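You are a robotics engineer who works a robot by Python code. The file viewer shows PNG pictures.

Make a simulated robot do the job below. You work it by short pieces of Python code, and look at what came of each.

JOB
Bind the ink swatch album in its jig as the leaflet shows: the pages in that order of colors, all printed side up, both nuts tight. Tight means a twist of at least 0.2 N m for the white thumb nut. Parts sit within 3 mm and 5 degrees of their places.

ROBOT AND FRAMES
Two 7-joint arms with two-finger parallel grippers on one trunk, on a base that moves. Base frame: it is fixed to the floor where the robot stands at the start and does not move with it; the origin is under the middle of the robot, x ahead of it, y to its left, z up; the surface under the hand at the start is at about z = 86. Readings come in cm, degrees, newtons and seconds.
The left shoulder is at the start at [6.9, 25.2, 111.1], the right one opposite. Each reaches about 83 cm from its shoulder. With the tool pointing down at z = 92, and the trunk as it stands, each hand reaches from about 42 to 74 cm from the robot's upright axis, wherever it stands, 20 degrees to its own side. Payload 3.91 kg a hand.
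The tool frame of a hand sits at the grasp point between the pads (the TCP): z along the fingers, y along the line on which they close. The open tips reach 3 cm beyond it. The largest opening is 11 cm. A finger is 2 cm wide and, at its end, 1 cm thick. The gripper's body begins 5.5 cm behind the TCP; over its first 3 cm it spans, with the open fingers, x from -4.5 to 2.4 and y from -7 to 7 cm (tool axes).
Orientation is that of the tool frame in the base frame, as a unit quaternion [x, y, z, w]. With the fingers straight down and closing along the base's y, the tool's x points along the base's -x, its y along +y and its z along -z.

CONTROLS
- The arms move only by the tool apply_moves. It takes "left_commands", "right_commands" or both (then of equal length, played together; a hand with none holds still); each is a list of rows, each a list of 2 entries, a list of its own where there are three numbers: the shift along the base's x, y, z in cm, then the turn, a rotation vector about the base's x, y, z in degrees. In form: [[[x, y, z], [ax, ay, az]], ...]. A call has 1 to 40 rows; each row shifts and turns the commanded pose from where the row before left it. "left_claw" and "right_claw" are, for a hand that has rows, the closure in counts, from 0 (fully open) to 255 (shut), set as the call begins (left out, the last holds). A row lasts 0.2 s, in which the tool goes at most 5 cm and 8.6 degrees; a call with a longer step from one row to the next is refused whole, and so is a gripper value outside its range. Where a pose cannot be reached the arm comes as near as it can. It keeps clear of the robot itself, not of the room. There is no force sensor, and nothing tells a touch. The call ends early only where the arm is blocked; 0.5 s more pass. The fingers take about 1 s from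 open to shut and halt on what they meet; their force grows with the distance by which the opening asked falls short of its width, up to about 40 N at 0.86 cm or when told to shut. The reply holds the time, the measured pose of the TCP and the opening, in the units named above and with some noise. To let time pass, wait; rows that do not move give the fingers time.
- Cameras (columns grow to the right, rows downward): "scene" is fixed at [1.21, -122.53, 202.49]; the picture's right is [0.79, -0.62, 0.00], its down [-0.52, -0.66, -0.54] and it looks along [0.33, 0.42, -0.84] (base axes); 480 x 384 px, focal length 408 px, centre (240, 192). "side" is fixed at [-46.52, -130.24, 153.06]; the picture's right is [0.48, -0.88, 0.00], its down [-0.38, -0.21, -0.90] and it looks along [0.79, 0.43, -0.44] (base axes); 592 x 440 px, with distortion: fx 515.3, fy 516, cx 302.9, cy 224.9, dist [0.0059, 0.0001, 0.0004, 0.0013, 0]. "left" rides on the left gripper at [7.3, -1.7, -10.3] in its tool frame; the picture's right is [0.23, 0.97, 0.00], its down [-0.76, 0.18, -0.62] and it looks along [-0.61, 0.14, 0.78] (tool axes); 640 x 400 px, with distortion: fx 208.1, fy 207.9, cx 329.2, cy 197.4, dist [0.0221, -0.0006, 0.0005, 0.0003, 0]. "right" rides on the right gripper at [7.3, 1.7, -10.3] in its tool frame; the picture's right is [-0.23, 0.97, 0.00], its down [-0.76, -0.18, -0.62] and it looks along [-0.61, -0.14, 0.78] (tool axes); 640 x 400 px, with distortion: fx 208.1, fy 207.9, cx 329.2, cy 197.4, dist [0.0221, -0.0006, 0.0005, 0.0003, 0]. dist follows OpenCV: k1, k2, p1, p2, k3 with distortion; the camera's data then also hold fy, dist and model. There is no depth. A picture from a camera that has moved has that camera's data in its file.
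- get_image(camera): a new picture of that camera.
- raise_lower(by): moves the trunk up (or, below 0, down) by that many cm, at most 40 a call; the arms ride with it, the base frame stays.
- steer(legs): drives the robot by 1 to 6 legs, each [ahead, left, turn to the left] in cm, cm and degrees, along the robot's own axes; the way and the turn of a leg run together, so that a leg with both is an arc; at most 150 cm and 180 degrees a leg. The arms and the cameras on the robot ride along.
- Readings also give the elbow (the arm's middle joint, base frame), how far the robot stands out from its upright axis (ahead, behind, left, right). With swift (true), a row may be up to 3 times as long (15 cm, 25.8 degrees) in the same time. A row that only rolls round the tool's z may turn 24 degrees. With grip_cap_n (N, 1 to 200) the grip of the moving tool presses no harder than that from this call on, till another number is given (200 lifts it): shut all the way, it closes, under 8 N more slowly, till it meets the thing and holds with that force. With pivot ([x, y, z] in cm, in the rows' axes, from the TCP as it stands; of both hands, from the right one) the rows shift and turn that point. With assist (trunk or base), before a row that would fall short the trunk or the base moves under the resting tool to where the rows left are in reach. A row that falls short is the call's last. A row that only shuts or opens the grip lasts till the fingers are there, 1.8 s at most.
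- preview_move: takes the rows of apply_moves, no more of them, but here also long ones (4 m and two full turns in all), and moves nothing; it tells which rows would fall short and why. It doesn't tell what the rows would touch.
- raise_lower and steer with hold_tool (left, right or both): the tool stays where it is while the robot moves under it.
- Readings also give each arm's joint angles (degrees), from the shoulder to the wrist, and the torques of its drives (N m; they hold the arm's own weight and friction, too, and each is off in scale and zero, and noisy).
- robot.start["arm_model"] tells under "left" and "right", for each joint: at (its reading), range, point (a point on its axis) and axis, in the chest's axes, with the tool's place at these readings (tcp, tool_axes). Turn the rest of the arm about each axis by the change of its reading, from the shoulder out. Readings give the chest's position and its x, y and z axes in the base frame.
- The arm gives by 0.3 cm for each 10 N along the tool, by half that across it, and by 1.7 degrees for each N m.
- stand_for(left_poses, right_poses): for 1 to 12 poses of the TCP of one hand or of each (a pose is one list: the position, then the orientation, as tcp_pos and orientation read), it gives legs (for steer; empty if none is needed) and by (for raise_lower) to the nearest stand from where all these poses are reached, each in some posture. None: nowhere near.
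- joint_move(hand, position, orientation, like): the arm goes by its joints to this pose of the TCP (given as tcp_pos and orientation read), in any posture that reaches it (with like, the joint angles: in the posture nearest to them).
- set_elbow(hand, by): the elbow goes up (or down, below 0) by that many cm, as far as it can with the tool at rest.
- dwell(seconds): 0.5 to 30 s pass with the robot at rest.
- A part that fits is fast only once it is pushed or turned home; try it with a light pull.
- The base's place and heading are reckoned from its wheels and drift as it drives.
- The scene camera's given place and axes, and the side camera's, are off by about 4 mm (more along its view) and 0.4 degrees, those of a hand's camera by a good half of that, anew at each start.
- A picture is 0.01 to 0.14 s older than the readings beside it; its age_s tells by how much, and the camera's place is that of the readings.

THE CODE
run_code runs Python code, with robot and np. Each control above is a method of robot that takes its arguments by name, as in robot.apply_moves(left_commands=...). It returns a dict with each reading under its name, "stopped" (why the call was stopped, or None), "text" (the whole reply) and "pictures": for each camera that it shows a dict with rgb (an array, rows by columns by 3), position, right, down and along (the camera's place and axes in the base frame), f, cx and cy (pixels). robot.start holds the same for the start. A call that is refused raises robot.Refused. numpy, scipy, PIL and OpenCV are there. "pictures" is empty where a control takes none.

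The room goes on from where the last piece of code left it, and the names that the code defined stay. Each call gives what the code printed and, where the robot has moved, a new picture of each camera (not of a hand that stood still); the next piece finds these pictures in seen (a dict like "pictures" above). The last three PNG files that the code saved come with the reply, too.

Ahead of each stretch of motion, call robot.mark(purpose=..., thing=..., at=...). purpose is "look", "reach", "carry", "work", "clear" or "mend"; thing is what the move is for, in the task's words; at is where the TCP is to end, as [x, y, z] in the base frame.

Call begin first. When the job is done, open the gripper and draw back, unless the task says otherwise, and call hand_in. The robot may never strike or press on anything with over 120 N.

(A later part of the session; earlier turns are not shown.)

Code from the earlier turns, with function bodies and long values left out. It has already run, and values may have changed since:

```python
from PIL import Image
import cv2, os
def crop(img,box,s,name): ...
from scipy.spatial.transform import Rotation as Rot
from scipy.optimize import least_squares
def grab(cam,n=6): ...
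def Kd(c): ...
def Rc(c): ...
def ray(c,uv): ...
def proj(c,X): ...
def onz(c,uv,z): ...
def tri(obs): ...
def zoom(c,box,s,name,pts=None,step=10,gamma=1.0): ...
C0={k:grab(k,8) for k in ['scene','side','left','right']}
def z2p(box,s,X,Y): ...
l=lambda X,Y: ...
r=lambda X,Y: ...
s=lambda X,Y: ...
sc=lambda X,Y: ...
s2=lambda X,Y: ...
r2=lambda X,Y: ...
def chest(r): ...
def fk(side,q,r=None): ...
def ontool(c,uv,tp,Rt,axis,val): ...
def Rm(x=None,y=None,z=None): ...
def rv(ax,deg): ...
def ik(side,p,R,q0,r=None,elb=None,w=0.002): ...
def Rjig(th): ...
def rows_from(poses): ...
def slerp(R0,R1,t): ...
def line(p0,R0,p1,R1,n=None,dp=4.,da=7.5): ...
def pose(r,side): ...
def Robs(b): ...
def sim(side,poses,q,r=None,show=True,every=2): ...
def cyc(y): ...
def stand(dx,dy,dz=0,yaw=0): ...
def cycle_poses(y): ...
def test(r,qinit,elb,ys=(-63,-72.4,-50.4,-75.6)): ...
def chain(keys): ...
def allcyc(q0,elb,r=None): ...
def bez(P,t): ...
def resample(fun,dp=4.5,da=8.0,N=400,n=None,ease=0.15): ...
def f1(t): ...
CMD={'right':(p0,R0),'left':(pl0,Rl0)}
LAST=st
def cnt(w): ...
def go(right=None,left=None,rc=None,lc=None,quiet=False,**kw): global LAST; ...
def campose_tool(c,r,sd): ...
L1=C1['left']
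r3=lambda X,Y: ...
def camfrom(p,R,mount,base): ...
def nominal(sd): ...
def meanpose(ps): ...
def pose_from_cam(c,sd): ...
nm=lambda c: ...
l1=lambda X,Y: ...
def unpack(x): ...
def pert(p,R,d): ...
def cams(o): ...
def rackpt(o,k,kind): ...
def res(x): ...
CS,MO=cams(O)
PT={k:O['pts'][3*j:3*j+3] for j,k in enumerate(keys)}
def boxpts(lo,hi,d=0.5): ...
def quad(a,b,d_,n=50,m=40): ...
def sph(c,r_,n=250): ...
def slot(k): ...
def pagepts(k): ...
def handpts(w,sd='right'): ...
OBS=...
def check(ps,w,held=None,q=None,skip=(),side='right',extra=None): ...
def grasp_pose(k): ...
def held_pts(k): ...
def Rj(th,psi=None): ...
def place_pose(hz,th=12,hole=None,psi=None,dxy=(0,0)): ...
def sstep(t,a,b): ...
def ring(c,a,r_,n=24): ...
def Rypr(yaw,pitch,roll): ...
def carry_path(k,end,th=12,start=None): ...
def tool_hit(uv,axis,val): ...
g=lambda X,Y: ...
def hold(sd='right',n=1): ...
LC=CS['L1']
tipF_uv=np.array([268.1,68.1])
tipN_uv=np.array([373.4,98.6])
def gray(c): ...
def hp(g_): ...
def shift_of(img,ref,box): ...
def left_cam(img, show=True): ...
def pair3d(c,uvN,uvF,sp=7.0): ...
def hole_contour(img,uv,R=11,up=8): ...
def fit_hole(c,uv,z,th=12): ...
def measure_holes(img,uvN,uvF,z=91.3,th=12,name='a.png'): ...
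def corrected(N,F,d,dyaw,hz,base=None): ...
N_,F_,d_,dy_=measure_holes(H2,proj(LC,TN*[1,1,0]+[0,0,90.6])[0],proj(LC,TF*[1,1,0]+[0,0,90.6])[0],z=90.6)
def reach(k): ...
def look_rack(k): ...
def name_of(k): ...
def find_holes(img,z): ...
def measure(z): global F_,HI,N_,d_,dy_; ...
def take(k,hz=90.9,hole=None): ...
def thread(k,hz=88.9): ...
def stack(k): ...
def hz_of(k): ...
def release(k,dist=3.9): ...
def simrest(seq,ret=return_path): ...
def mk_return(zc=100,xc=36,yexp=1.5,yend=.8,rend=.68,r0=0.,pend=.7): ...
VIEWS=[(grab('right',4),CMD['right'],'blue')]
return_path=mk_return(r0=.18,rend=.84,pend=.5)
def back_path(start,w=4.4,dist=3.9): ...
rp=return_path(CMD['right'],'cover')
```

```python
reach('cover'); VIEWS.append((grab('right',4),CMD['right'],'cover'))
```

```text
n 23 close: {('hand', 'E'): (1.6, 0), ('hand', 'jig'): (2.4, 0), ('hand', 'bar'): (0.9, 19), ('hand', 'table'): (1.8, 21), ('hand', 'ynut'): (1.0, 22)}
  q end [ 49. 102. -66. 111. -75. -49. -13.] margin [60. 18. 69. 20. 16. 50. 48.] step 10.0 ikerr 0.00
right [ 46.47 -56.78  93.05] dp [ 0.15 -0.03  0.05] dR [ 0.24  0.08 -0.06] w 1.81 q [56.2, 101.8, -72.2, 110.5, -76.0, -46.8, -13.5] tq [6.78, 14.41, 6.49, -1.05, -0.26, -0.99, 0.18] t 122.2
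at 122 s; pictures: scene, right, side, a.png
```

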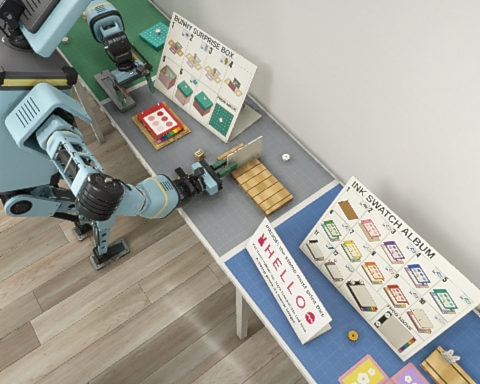

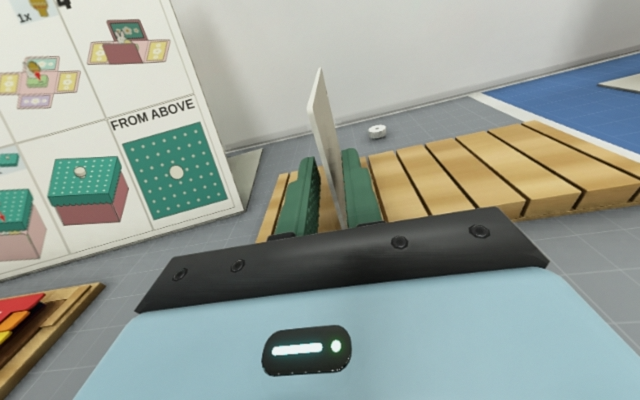

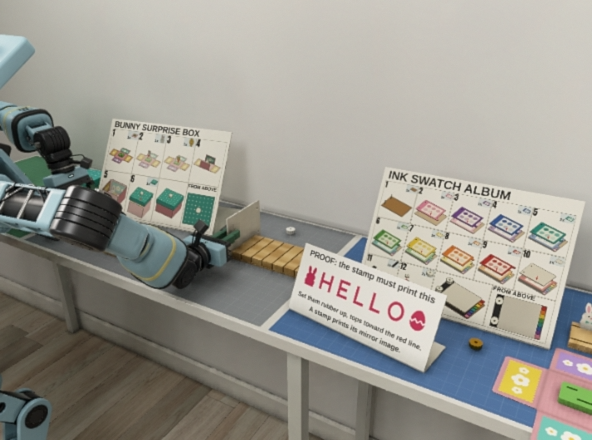

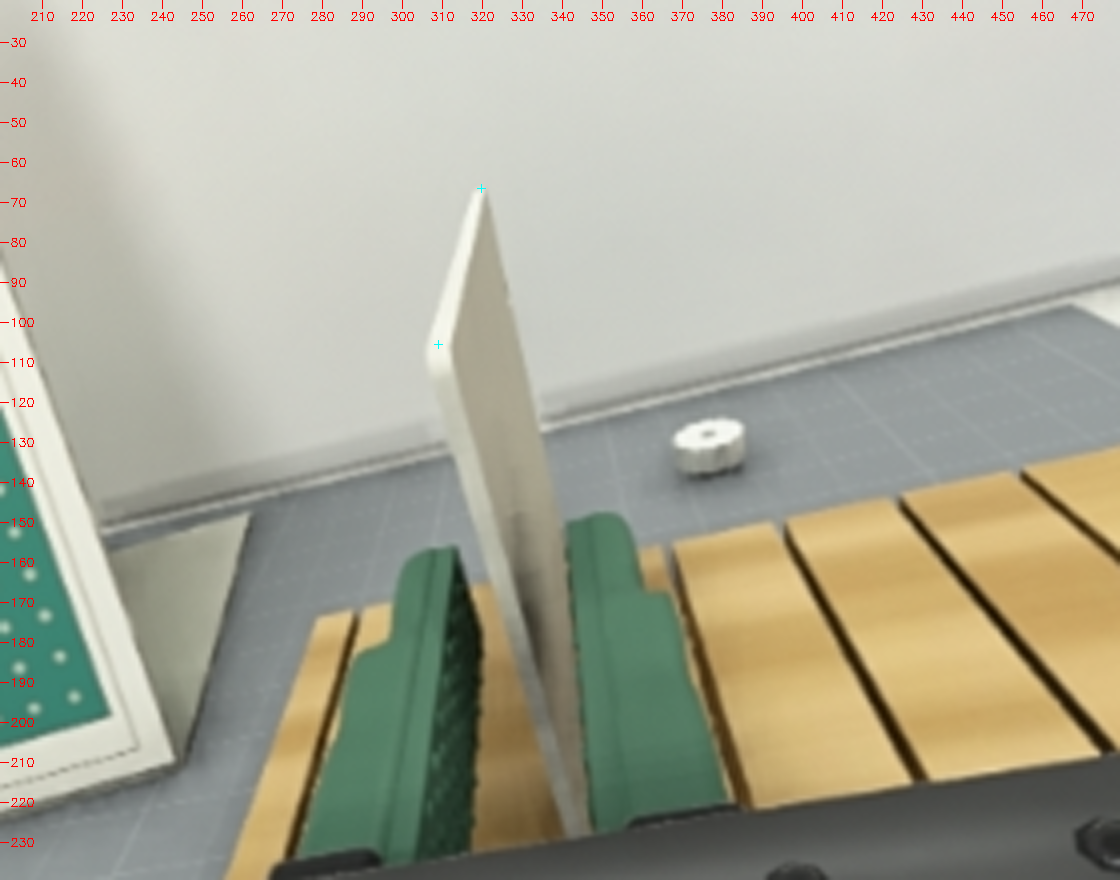

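```python
def tip_center(img,uv,thr=.75):
    x0,y0=int(round(uv[0]))-6,int(round(uv[1]))-6
    p=cv2.resize(img['rgb'][y0:y0+13,x0:x0+13].min(2).astype(np.float32),None,fx=8,fy=8,interpolation=cv2.INTER_CUBIC)
    m=(p>p.max()-22).astype(np.uint8); n,lab,stt,cen=cv2.connectedComponentsWithStats(m)
    i=1+np.argmax(stt[1:,4]); return (cen[i]+.5)/8-.5+(x0,y0)
Hn=grab('left',6); c=left_cam(Hn)
a0,b0=tip_center(L1,tipN_uv),tip_center(L1,tipF_uv); a,b=tip_center(Hn,tipN_uv),tip_center(Hn,tipF_uv)
print('start',pair3d(LC,a0,b0),'now',pair3d(c,a,b))
TN1,TF1=pair3d(c,a,b)
HOLE=np.array([-0.62,0.03,13.45]); take('cover',hz=91.0)
```

```text
left shifts [([0.92, 0.15], 0.99), ([0.33, -0.05], 0.99), ([0.41, -0.3], 0.98), ([1.09, 0.32], 0.99), ([0.9, -0.19], 0.98)] d [ 0.062  0.014  0.057 -0.022  0.04   0.009]
start (array([ 37.283, -15.673,  90.311]), array([ 44.281, -15.804,  90.311])) now (array([ 37.333, -15.68 ,  90.334]), array([ 44.332, -15.834,  90.334]))
n 24 close: {('hand', 'bar'): (1.7, 0), ('hand', 'ynut'): (1.0, 0), ('held', 'posts'): (0.4, 24), ('hand', 'E'): (2.2, 24)}
  q end [ -17.  129.   -3.  108. -146.  -68.  122.] margin [49. 18. 75. 20. 17. 42. 45.] step 14.0 ikerr 0.00
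right [ 46.47 -56.8   93.05] dp [ 0.15 -0.05  0.05] dR [ 0.16 -0.   -0.14] w 0.22 q [56.2, 101.8, -72.2, 110.5, -76.0, -46.8, -13.6] tq [6.45, 13.97, 6.97, -0.82, -0.39, -0.98, 0.21] t 123.0
right [ 41.21 -28.71  93.8 ] dp [ 0.04  0.19 -0.03] dR [-0.02 -0.01  0.2 ] w 0.22 q [-17.1, 127.3, -2.2, 107.5, -147.7, -66.8, 123.4] tq [13.35, 7.2, 4.93, -1.92, 0.44, -0.83, 0.17] t 128.3
left shifts [([0.74, 0.33], 0.98), ([0.21, 0.02], 0.98), ([0.34, -0.22], 0.98), ([1.06, 0.51], 0.99), ([0.84, -0.03], 0.97)] d [ 0.047  0.01   0.059 -0.045  0.023 -0.009]
holes [ 37.138 -15.604  91.148] [ 44.137 -15.73   91.148] dia [0.564 0.583] [0.603 0.585]
needed shift [ 0.161 -0.073 -0.81 ] yaw -0.08
hole mid in tool [-0.783 -0.129 13.487]
at 128 s; pictures: scene, right, side, a.png
```

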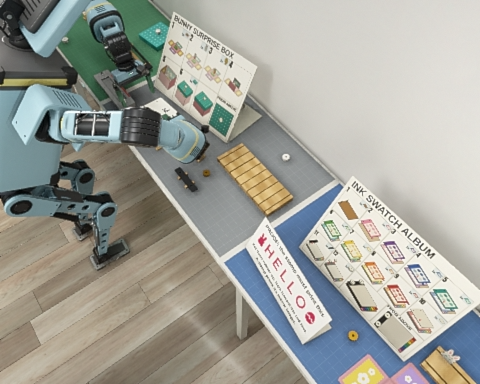

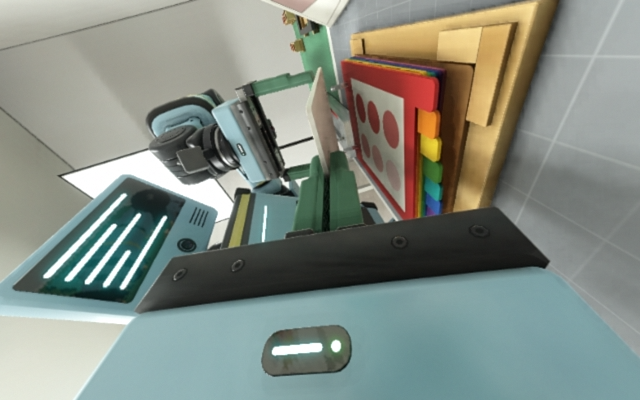

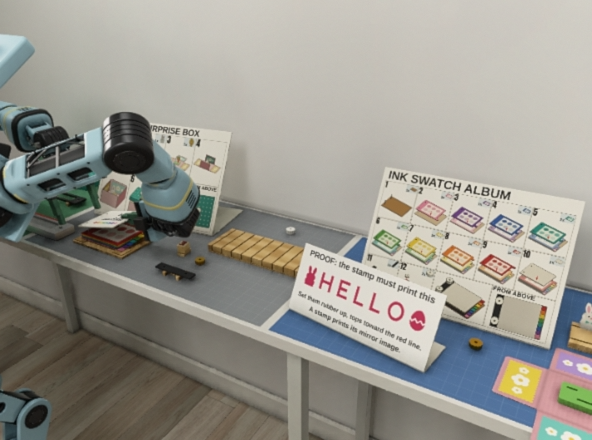

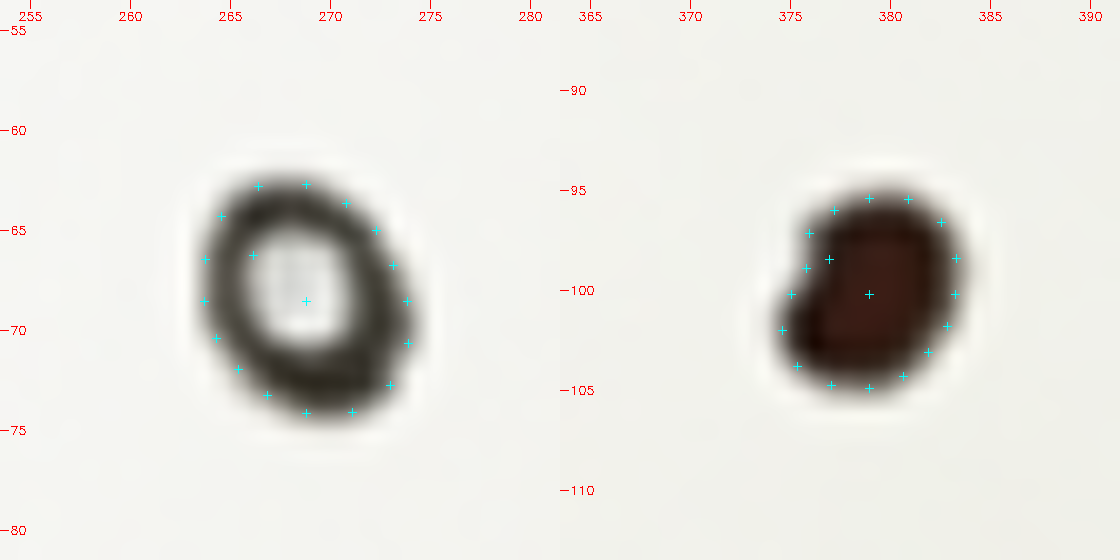

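```python
d_[0]+=0.02; d_[1]-=0.012
ts=[corrected(N_,F_,d_,dy_*.6,z) for z in(90.85,90.5,90.15,89.85,89.55)]
robot.mark(purpose='carry',thing='front cover',at=list(ts[-1][0]))
go(right=[CMD['right']]+ts)
a=zoom(grab('left',4),(220,20,440,150),4,None,gamma=1.6); b=zoom(grab('right',4),(270,50,400,180),4,None)
Image.fromarray(np.hstack([a,b])).save('a.png')
```

```text
right [ 41.4  -28.96  92.18] dp [ 0.06  0.02 -0.05] dR [ 0.07 -0.01  0.26] w 0.22 q [-21.3, 127.3, -0.2, 105.5, -147.4, -67.1, 121.8] tq [13.91, 6.55, 4.68, -2.24, 0.36, -0.84, 0.15] t 129.5
at 130 s; pictures: scene, right, side, a.png
```

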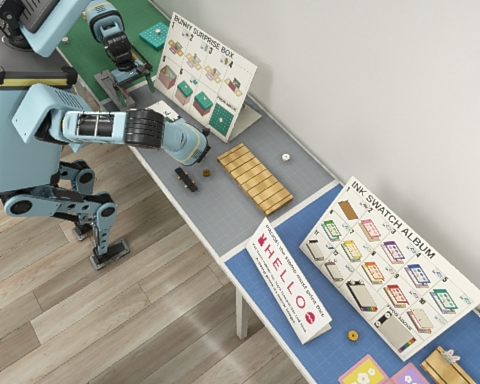

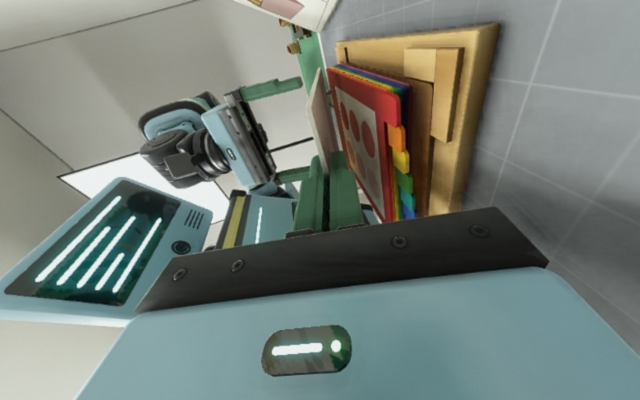

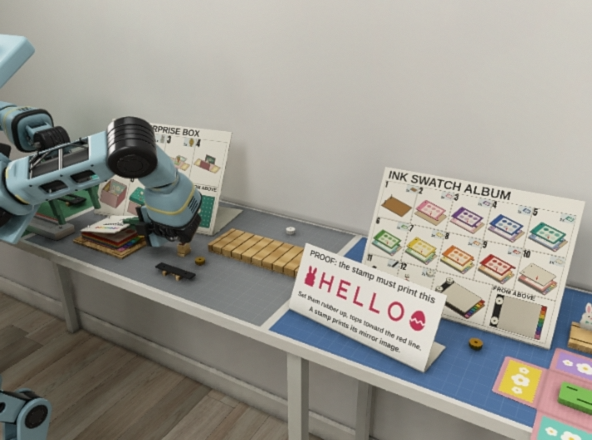

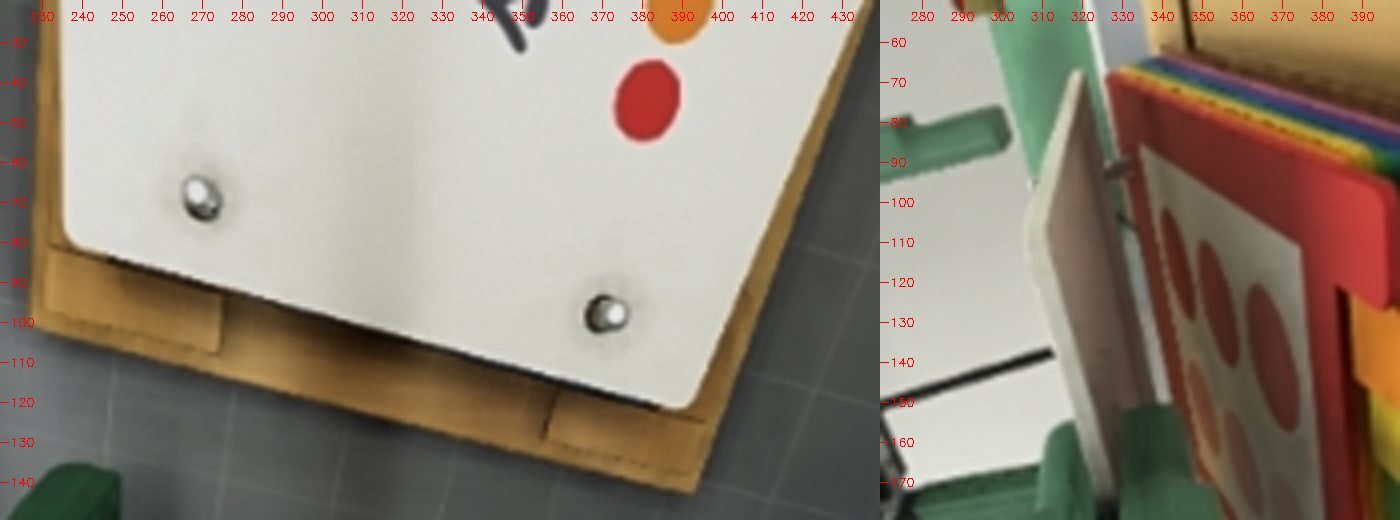

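```python
release('cover',4.2)
V={k:grab(k,6) for k in ['scene','side','left','right']}
zoom(V['side'],(145,235,215,295),16,'b.png',step=5,gamma=.7); zoom(V['scene'],(165,140,220,200),16,'c.png',step=5,gamma=.7)
```

```text
n 5 close: {('hand', 'E'): (1.0, 2), ('hand', 'jig'): (2.0, 2), ('hand', 'table'): (1.7, 0)}
  q end [  -6.  129.  -16.  112. -147.  -58.  123.] margin [ 45.  18. 131.  32.  17.  48.  49.] step 6.0 ikerr 0.00
right [ 40.45 -32.7   92.82] dp [ 0.13 -0.06  0.02] dR [-0.15  0.12  0.27] w 2.8 q [-6.8, 130.2, -15.9, 111.4, -145.5, -59.1, 121.9] tq [12.15, 9.03, 4.16, -2.86, 0.19, -0.88, 0.22] t 131.4
at 131 s; pictures: scene, right, side, a.png, b.png, c.png
```

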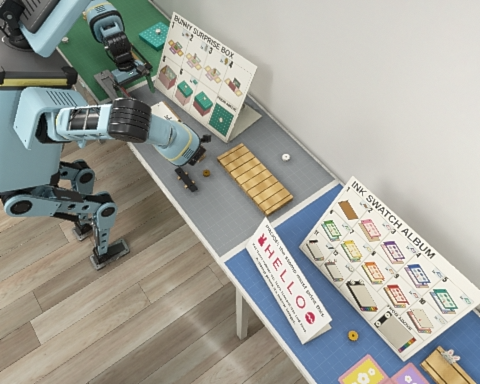

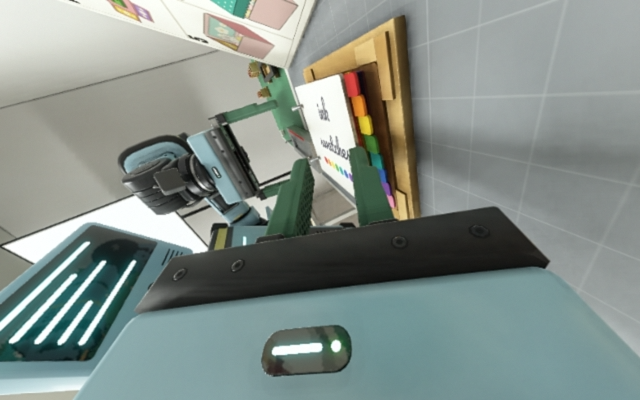

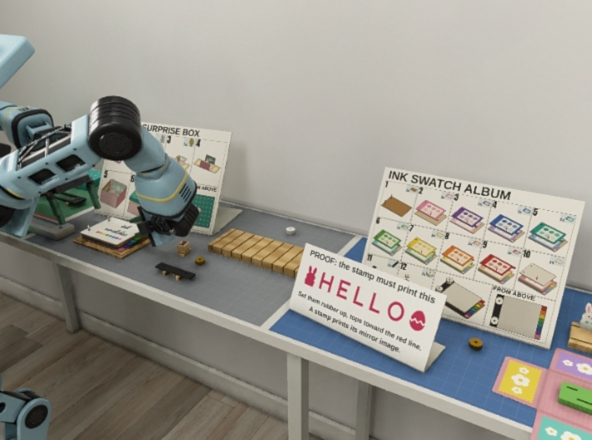

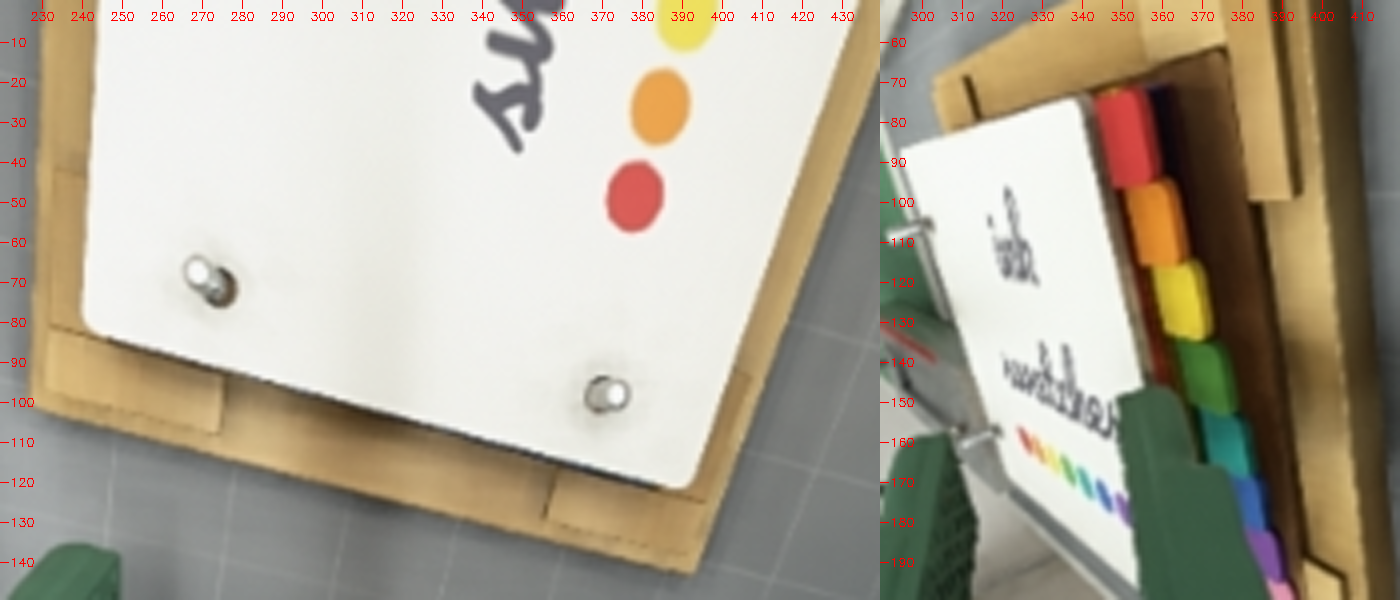

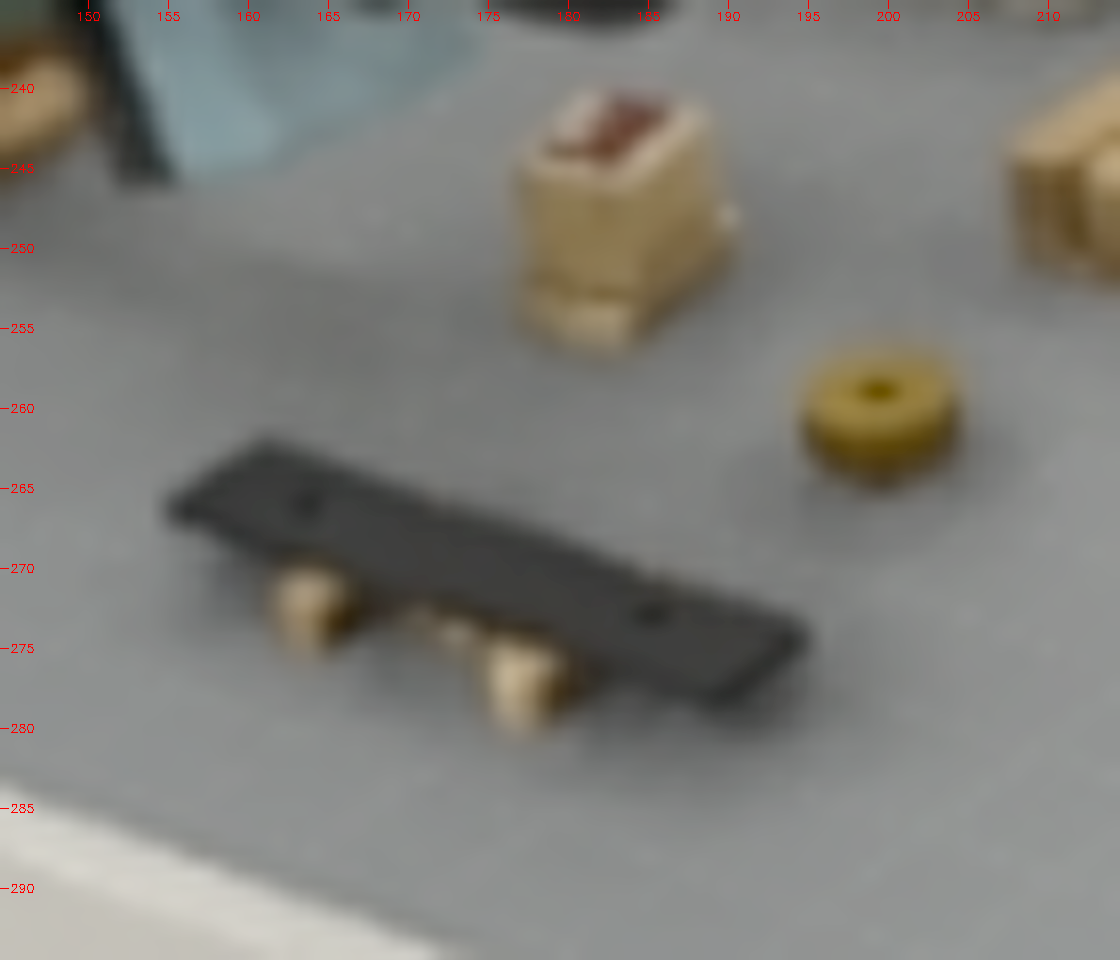

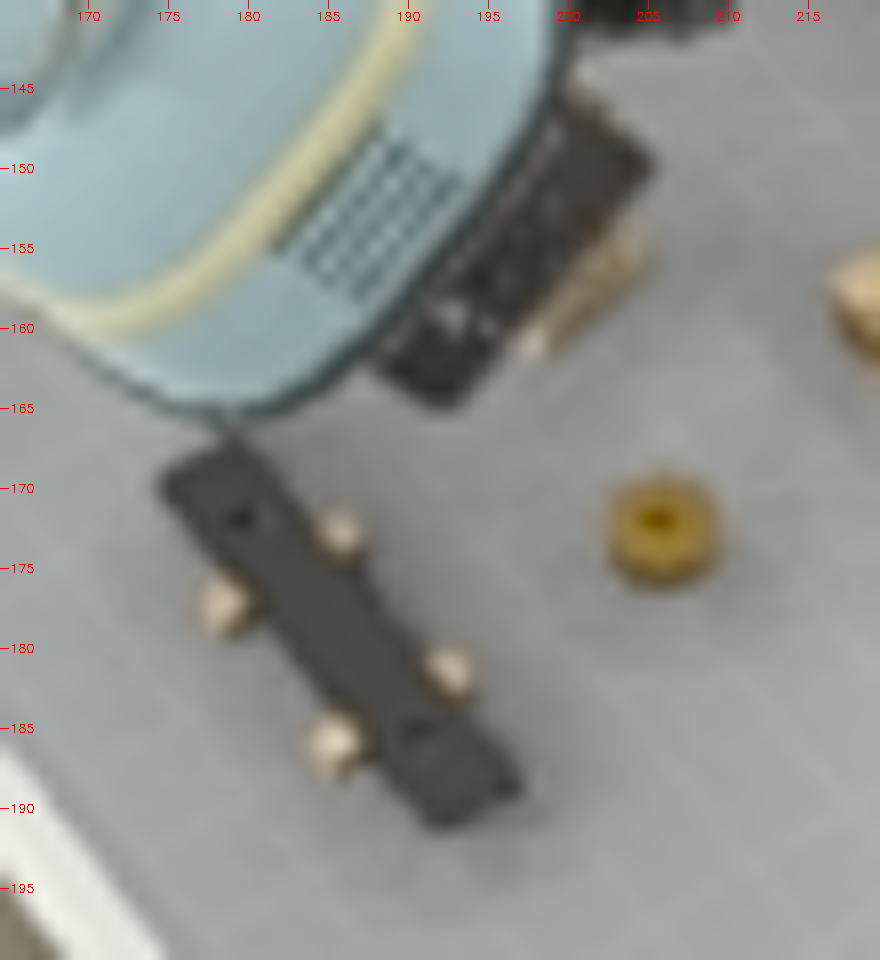

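```python
def Rdown(a): # tool pointing down, tool x heading a degrees
    return Rm(x=[np.cos(np.radians(a)),np.sin(np.radians(a)),0],z=[0,0,-1])
B1,B2=PT['barh1'],PT['barh2']; BM=(B1+B2)/2; print(BM,np.degrees(np.arctan2(*(B1-B2)[[1,0]])))
for name,p,a in [('bar',[34.1,-49.5,89.7],89),('bar',[34.1,-49.5,89.7],-91),('put',[40.8,-15.75,92],-1),('put',[40.8,-15.75,92],179)]:
    for elb in [120,128]:
        for w0 in([-80,55,100],[-80,55,-100],[100,-55,100],[100,-55,-100]):
            q,e,pts_=ik('right',np.array(p),Rdown(a),np.array([-7,130,-16,111]+w0,float),LAST,elb=elb,w=1e-4)
            if e<.05: print(name,a,q.round(0),pts_[3].round(0))
# nut A from all views
obsA=[]
for (G_,(p,R),k),uv in zip([VIEWS[i] for i in(2,3,4,5)],[(355.8,132.8),(297.2,145.3),(397.7,122.8),(376.7,128)]):
    obsA.append((camfrom(p,R,MO['right'],C0['right']),uv))
obsA+=[(CS['SC'],sc(973,499)[1])]
print([v[2] for v in VIEWS]); print(tri(obsA))
a=zoom(VIEWS[4][0],(380,110,415,140),20,None,step=5,gamma=1.8); b=zoom(VIEWS[1][0],(0,325,70,395),8,None,gamma=.7); b=np.pad(b,((0,40),(0,0),(0,0)))
Image.fromarray(np.hstack([a,b])).save('a.png')
zoom(V['side'],(280,220,302,242),30,'b.png',step=5)
qA=list(Rot.from_matrix(Rdown(180)).as_quat())
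print(robot.stand_for(right_poses=[[66.9,-63.7,89.8]+qA,[66.9,-63.7,96]+qA,[44.3,-15.8,93]+qA]))
```

```text
[ 34.085 -49.476  87.513] 89.02026725837285
bar 89 [ 46. 108. -34. 121. -83.  68. -67.] [  6. -57. 120.]
bar 89 [ 46. 108. -34. 121. -83.  68. -67.] [  6. -57. 120.]
bar 89 [ 47. 108. -34. 121.  97. -68. 113.] [  6. -57. 120.]
bar 89 [ 46. 108. -34. 121. -83.  68. -67.] [  6. -57. 120.]
bar 89 [ 26. 123. -27. 121. -71.  49. -72.] [ 10. -54. 128.]
bar 89 [ 26. 123. -27. 121. -71.  49. -72.] [ 10. -54. 128.]
bar 89 [ 26. 123. -27. 121. 109. -49. 108.] [ 10. -54. 128.]
bar 89 [ 26. 123. -27. 121. -71.  49. -72.] [ 10. -54. 128.]
bar -91 [ 47. 108. -34. 121. -83.  68. 113.] [  6. -57. 120.]
bar -91 [ 47. 108. -35. 121.  97. -68. -67.] [  6. -57. 120.]
bar -91 [ 47. 108. -35. 121.  97. -68. -67.] [  6. -57. 120.]
bar -91 [ 26. 123. -27. 121. -71.  49. 108.] [ 10. -54. 128.]
bar -91 [ 26. 123. -27. 121. 109. -49. -72.] [ 10. -54. 128.]
bar -91 [ 26. 123. -27. 121. 109. -49. -72.] [ 10. -54. 128.]
put -1 [-39. 141.  65. 124. -82.  72.  81.] [ 33. -44. 120.]
put -1 [-39. 141.  65. 124. -82.  72.  81.] [ 33. -44. 120.]
put -1 [-39. 141.  65. 124.  98. -72. -99.] [ 33. -44. 120.]
put -1 [-27. 147.  51. 124. -75.  60.  78.] [ 32. -41. 126.]
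put -1 [-27. 147.  51. 124. -75.  60.  78.] [ 32. -41. 126.]
put -1 [ -27.  147.   51.  124.  105.  -60. -102.] [ 32. -41. 126.]
put 179 [-39. 141.  65. 124. -82.  72. -99.] [ 33. -44. 120.]
put 179 [-39. 141.  65. 124.  98. -72.  81.] [ 33. -44. 120.]
put 179 [-39. 141.  65. 124.  98. -72.  81.] [ 33. -44. 120.]
put 179 [ -27.  147.   51.  124.  -75.   60. -102.] [ 32. -41. 126.]
put 179 [-27. 147.  51. 124. 105. -60.  78.] [ 32. -41. 126.]
put 179 [-27. 147.  51. 124. 105. -60.  78.] [ 32. -41. 126.]
['blue', 'green', 'yellow', 'orange', 'red', 'cover']
(array([ 67.49 , -63.139,  87.426]), [array([-0. , -0.2]), array([0. , 0.5]), array([0.2, 0.1]), array([-0.2, -0.2]), array([ 0.1, -0. ])])
{'stopped': None, 'text': 'legs: [[15.0, -15.0, 0.0], [0.0, 0.0, 15.0]]\nby: 0.0', 'legs': [[15.0, -15.0, 0.0], [0.0, 0.0, 15.0]], 'by': 0.0, 'pictures': {}}
at 131 s; pictures: scene, side, a.png, b.png
```

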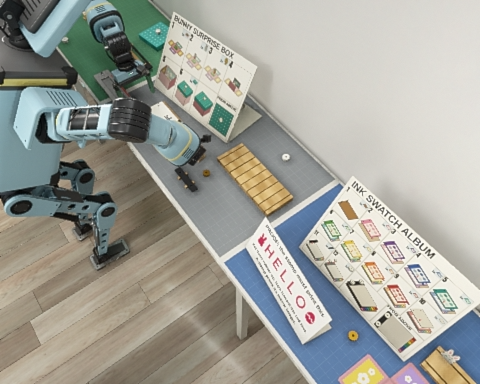

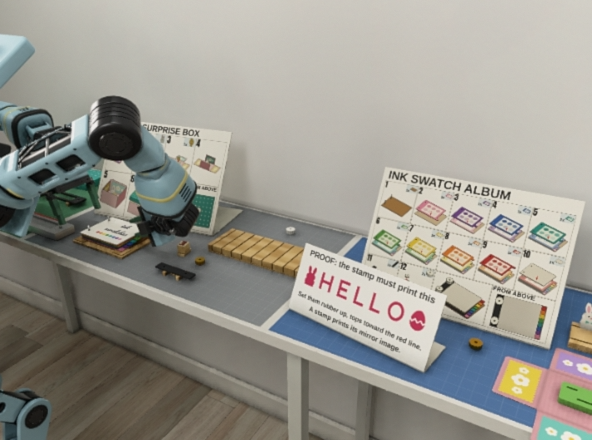

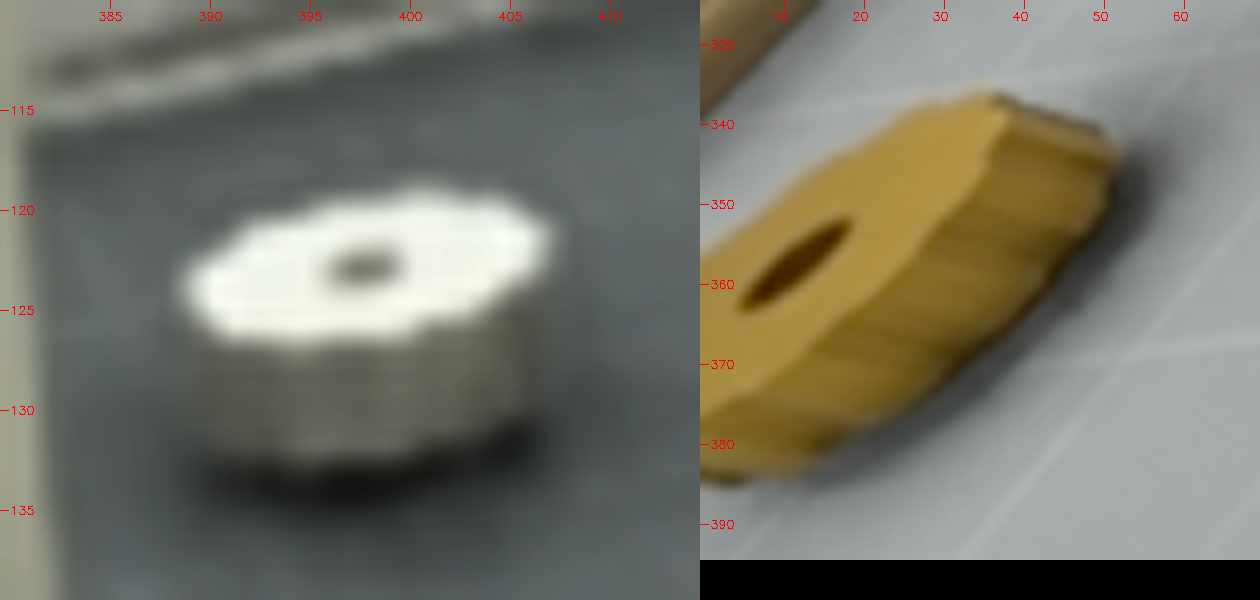

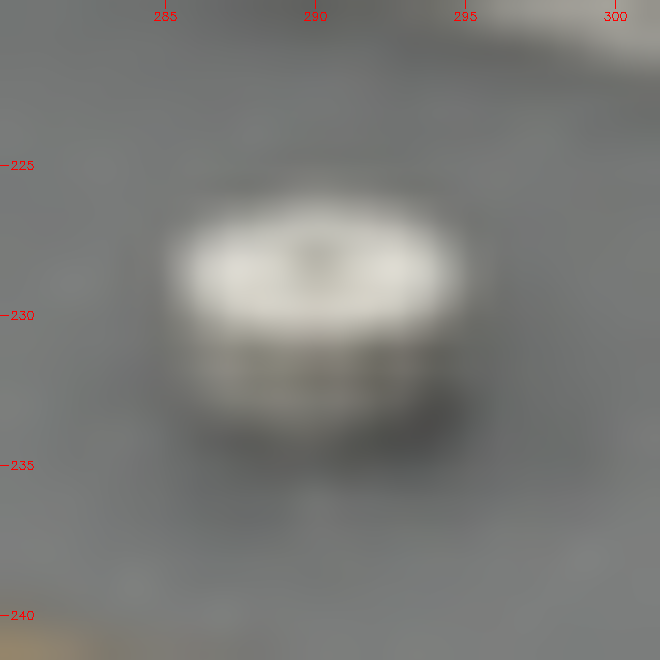

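```python
OBS['album']=boxpts([35,-30.5,87],[46.6,-14.3,89.2])
qc=np.array(LAST['right_joint angles']); pc,Rc_=CMD['right']
pb_=np.array([BM[0],BM[1],93.0]); Rb_=Rdown(-91)
qb,e,_=ik('right',pb_,Rb_,np.array([20,125,-27,121,-71,49,108.]),LAST,elb=130,w=1e-4); print(qb)
fa=fk('right',qc,LAST); fb=fk('right',qb,LAST)
for t in np.linspace(0,1,9):
    p,R,pts_,_=fk('right',qc+(qb-qc)*t,LAST); print((qc+(qb-qc)*t).round(0),p.round(1),R[:,2].round(2),R[:,0].round(2),pts_[5].round(0))
def f2(t):
    R=fk('right',qc+(qb-qc)*t,LAST)[1]
    R=slerp(np.eye(3),Rb_@fb[1].T,t)@slerp(Rc_@fa[1].T,np.eye(3),t)@R
    return bez([pc,pc+[0,-3,4],[39,-46,97.5],pb_],t),R
ps=resample(f2,N=200); qs=check(ps,4.6); print(qs[::2].round(0))
print(robot.preview_move(right_commands=rows_from(ps))['text'])
```

```text
[ 29.597 127.114 -27.204 121.498 -65.262  51.856 104.343]
[  -7.  130.  -16.  111. -146.  -59.  122.] [ 40.4 -32.7  92.6] [ 0.14  0.91 -0.39] [ 0.99 -0.16 -0.  ] [ 38. -50. 100.]
[  -2.  130.  -17.  113. -135.  -45.  120.] [ 44.8 -35.1  92.6] [ 0.39  0.78 -0.48] [ 0.91 -0.4   0.08] [ 37. -50. 102.]
[   2.  129.  -19.  114. -125.  -31.  118.] [ 48.  -38.6  92.8] [ 0.57  0.6  -0.56] [ 0.78 -0.6   0.15] [ 37. -50. 103.]
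[   7.  129.  -20.  115. -115.  -17.  115.] [ 49.4 -42.5  92.9] [ 0.66  0.39 -0.64] [ 0.63 -0.76  0.18] [ 37. -50. 105.]
[  11.  129.  -22.  116. -105.   -4.  113.] [ 48.9 -46.3  92.8] [ 0.66  0.19 -0.73] [ 0.46 -0.87  0.19] [ 36. -50. 107.]
[ 16. 128. -23. 118. -95.  10. 111.] [ 46.8 -49.2  92.5] [ 0.57  0.03 -0.82] [ 0.3  -0.94  0.17] [ 36. -50. 108.]
[ 20. 128. -24. 119. -85.  24. 109.] [ 43.3 -50.8  92.2] [ 0.42 -0.05 -0.91] [ 0.17 -0.98  0.14] [ 35. -50. 109.]
[ 25. 127. -26. 120. -75.  38. 107.] [ 38.9 -50.8  92.3] [ 0.22 -0.06 -0.97] [ 0.06 -0.99  0.08] [ 35. -50. 111.]
[ 30. 127. -27. 121. -65.  52. 104.] [ 34.1 -49.5  93. ] [ 0. -0. -1.] [-0.02 -1.   -0.  ] [ 34. -49. 112.]
n 18 close: {('hand', 'E'): (1.7, 0), ('hand', 'jig'): (1.3, 0), ('hand', 'table'): (2.4, 0), ('hand', 'album'): (0.4, 0), ('hand', 'bar'): (2.5, 18)}
  q end [ 25. 133. -28. 121. 121. -46. -80.] margin [ 60.   0. 107.   4.  19.  56.  50.] step 63.0 ikerr 0.03
[[  -6.  130.  -16.  112. -145.  -59.  122.]
 [  -1.  130.  -20.  116. -142.  -53.  120.]
 [  12.  130.  -30.  125. -133.  -39.  115.]
 [  25.  130.  -37.  133. -121.  -23.  109.]
 [  30.  134.  -39.  138.  -86.  -13.   84.]
 [  23.  147.  -37.  140.  -58.  -15.   73.]
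 [  25.  147.  -35.  138.   32.   -6.   -5.]
 [  28.  141.  -31.  132.  103.  -23.  -68.]
 [  27.  135.  -29.  125.  117.  -40.  -77.]
 [  25.  133.  -28.  121.  121.  -46.  -80.]]
every row is in reach
at 131 s; pictures: scene, side
```

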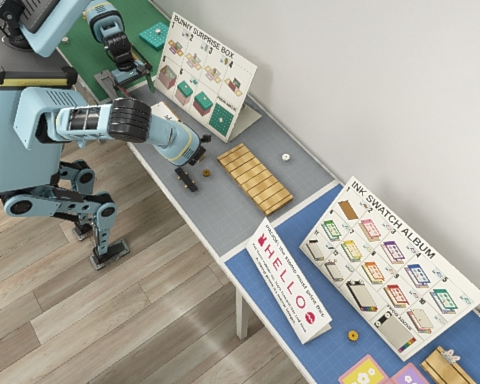

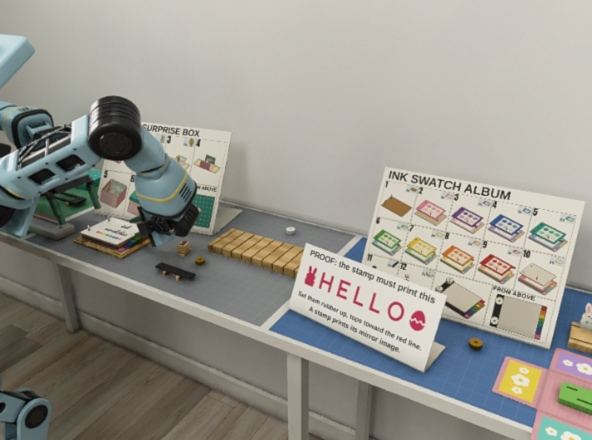

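```python
def wrist_path(side,pfun,qa,qb_,Ra,Rb,N=120):
    out=[];q=np.array(qa,float)
    for t in np.linspace(0,1,N+1):
        qi=qa+(qb_-qa)*t; p=pfun(t)
        s_=least_squares(lambda x:np.concatenate([fk(side,np.concatenate([x,qi[4:]]),LAST)[0]-p,.003*(x-qi[:4])]),qi[:4])
        out.append(fk(side,np.concatenate([s_.x,qi[4:]]),LAST)[1])
    dA=Ra@out[0].T; dB=Rb@out[-1].T
    def f(t):
        i=min(N-1,int(t*N)); R=slerp(out[i],out[i+1],t*N-i)
        return pfun(t),slerp(np.eye(3),dB,t)@slerp(dA,np.eye(3),t)@R
    return f
f2=wrist_path('right',lambda t:bez([pc,pc+[4,-5,3],[47,-50,96],pb_],t),qc,qb,Rc_,Rb_)
ps=resample(f2,N=240); qs=check(ps,4.6); print(qs[::2].round(0)); print(np.array([p for p,R in ps[::2]]).round(1).tolist())
print(robot.preview_move(right_commands=rows_from(ps))['text'])
# left: candidates at nut B and at the posts
NB=PT['nutB']; print(NB, onz(CS['L0'],(1224/2-.25,287/2-.25),87.45))
ql=np.array(LAST['left_joint angles']); print(ql)
for a in [-90,-30,30,90,180]:
    ps_=line(*CMD['left'],[38,5,100],Rdown(-90))+line([38,5,100],Rdown(-90),[33.3,45,93],Rdown(a))[1:]
    q1=sim('left',ps_,ql,LAST,show=False)[-1]; print(a,q1.round(0),fk('left',q1,LAST)[2][3].round(0))
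```

```text
n 18 close: {('hand', 'E'): (1.4, 9), ('hand', 'jig'): (1.3, 0), ('hand', 'table'): (2.4, 0), ('hand', 'album'): (0.4, 0), ('hand', 'bar'): (2.4, 17)}
  q end [ 24. 134. -28. 121. -58.  45.  99.] margin [ 60.   4. 118.  16.  19.  56.  44.] step 22.0 ikerr 0.00
[[  -6.  130.  -16.  112. -145.  -59.  122.]
 [  -2.  130.  -19.  114. -142.  -54.  121.]
 [   7.  132.  -26.  120. -135.  -42.  120.]
 [  14.  134.  -29.  125. -126.  -27.  119.]
 [  20.  135.  -29.  128. -119.  -12.  120.]
 [  21.  138.  -28.  128. -113.    1.  124.]
 [  22.  139.  -27.  127.  -87.   14.  109.]
 [  23.  137.  -26.  125.  -73.   28.  104.]
 [  24.  135.  -27.  122.  -62.   40.  101.]
 [  24.  134.  -28.  121.  -58.   45.   99.]]
[[40.3, -32.6, 92.8], [40.8, -33.3, 93.2], [42.0, -35.3, 94.0], [43.0, -37.9, 94.6], [43.6, -41.0, 95.0], [43.4, -44.2, 95.1], [41.9, -47.0, 94.9], [39.2, -48.8, 94.2], [35.6, -49.5, 93.4], [34.1, -49.5, 93.0]]
every row is in reach
[33.454 45.439 86.94 ] [33.387 44.689 87.45 ]
[129.5   5.6 -97.7 103.6 -83.   66.4   7.3]
-90 [ 138.   97. -106.  129.  -90.   94.  -58.] [  6.  59. 110.]
-30 [ 141.   98. -109.  129.  -90.   95.    2.] [  6.  59. 110.]
30 [ 145.   98. -112.  129.  -90.   95.   62.] [  6.  59. 109.]
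90 [ 149.   98. -116.  129.  -90.   96.  122.] [  6.  59. 109.]
180 [ 134.   97. -102.  129.  -90.   94. -148.] [  6.  59. 110.]
at 131 s; pictures: scene, side
```

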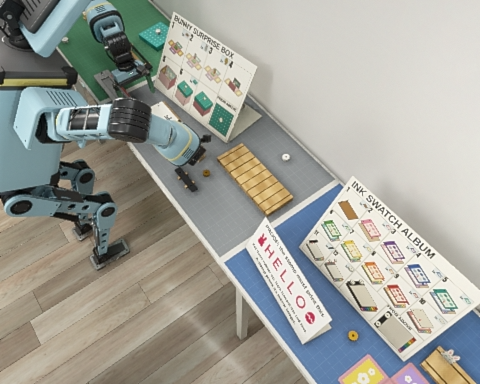

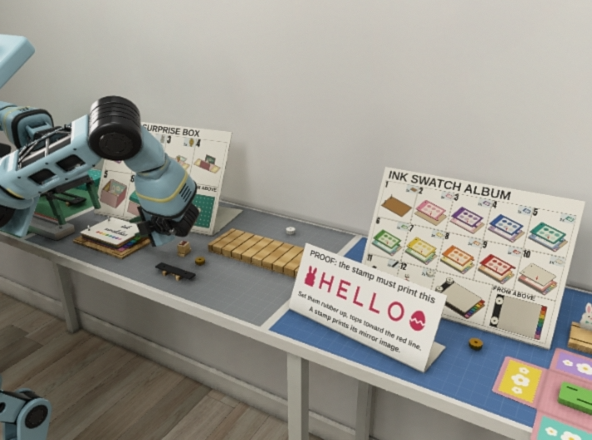

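```python
nb=(onz(CS['L0'],(1224/2-.25,287/2-.25),87.45)+onz(CS['SC'],z2p((10,0),7,385,274),87.45))/2; print(nb)
print('stamps',[onz(CS['L0'],(u/2,v/2),89).round(0) for u,v in[(1060,420),(1210,450),(1005,465),(1140,495)]], 'holder post',onz(CS['L0'],(313,84),89.5))
pl,Rl=CMD['left']; pe=np.array([nb[0],nb[1],92.6]); Re=Rdown(-10)
psL=resample(lambda t:(bez([pl,pl+[-1,8,6],pe+[0,-10,6],pe],t),slerp(Rl,Re,sstep(t,0,.9))),N=200)
OBS['holder']=boxpts([31.5,-8.3,86],[39,15.5,90])
qs=check(psL,11,side='left'); print(qs[::3].round(0))
txt=robot.preview_move(left_commands=rows_from(psL))['text']; print(txt)
if txt=='every row is in reach':
    robot.mark(purpose='reach',thing='white thumb nut',at=list(pe))
    go(left=psL,lc=cnt(4.6))
    NB1=grab('left',6); zoom(NB1,(260,70,400,200),8,'a.png',gamma=1.5)
```

```text
[33.356 44.723 87.45 ]
stamps [array([48., 42., 89.]), array([48., 60., 89.]), array([55., 41., 89.]), array([56., 60., 89.])] holder post [35.092 -6.331 89.5  ]
n 16 close: {('hand', 'holder'): (1.7, 1)}
  q end [ 142.   97. -110.  129.  -90.   94.   22.] margin [ 25.  29.  37.   5.  74.  20. 128.] step 8.0 ikerr 0.00
[[ 129.    6.  -98.  103.  -83.   66.    7.]
 [ 134.   18.  -97.  115.  -81.   69.   16.]
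 [ 139.   36. -100.  130.  -79.   73.   33.]
 [ 143.   57. -104.  138.  -78.   80.   43.]
 [ 145.   81. -108.  138.  -82.   91.   41.]
 [ 143.   96. -110.  130.  -90.   94.   24.]]
every row is in reach
left [33.26 44.77 92.57] dp [-0.1   0.05 -0.03] dR [-0.21  0.25 -0.21] w 4.62 q [143.4, 97.7, -111.2, 129.3, -90.5, 94.5, 22.0] tq [6.56, -5.85, 8.76, 1.28, -0.12, 0.1, -0.06] t 135.1
at 135 s; pictures: scene, left, side, a.png
```

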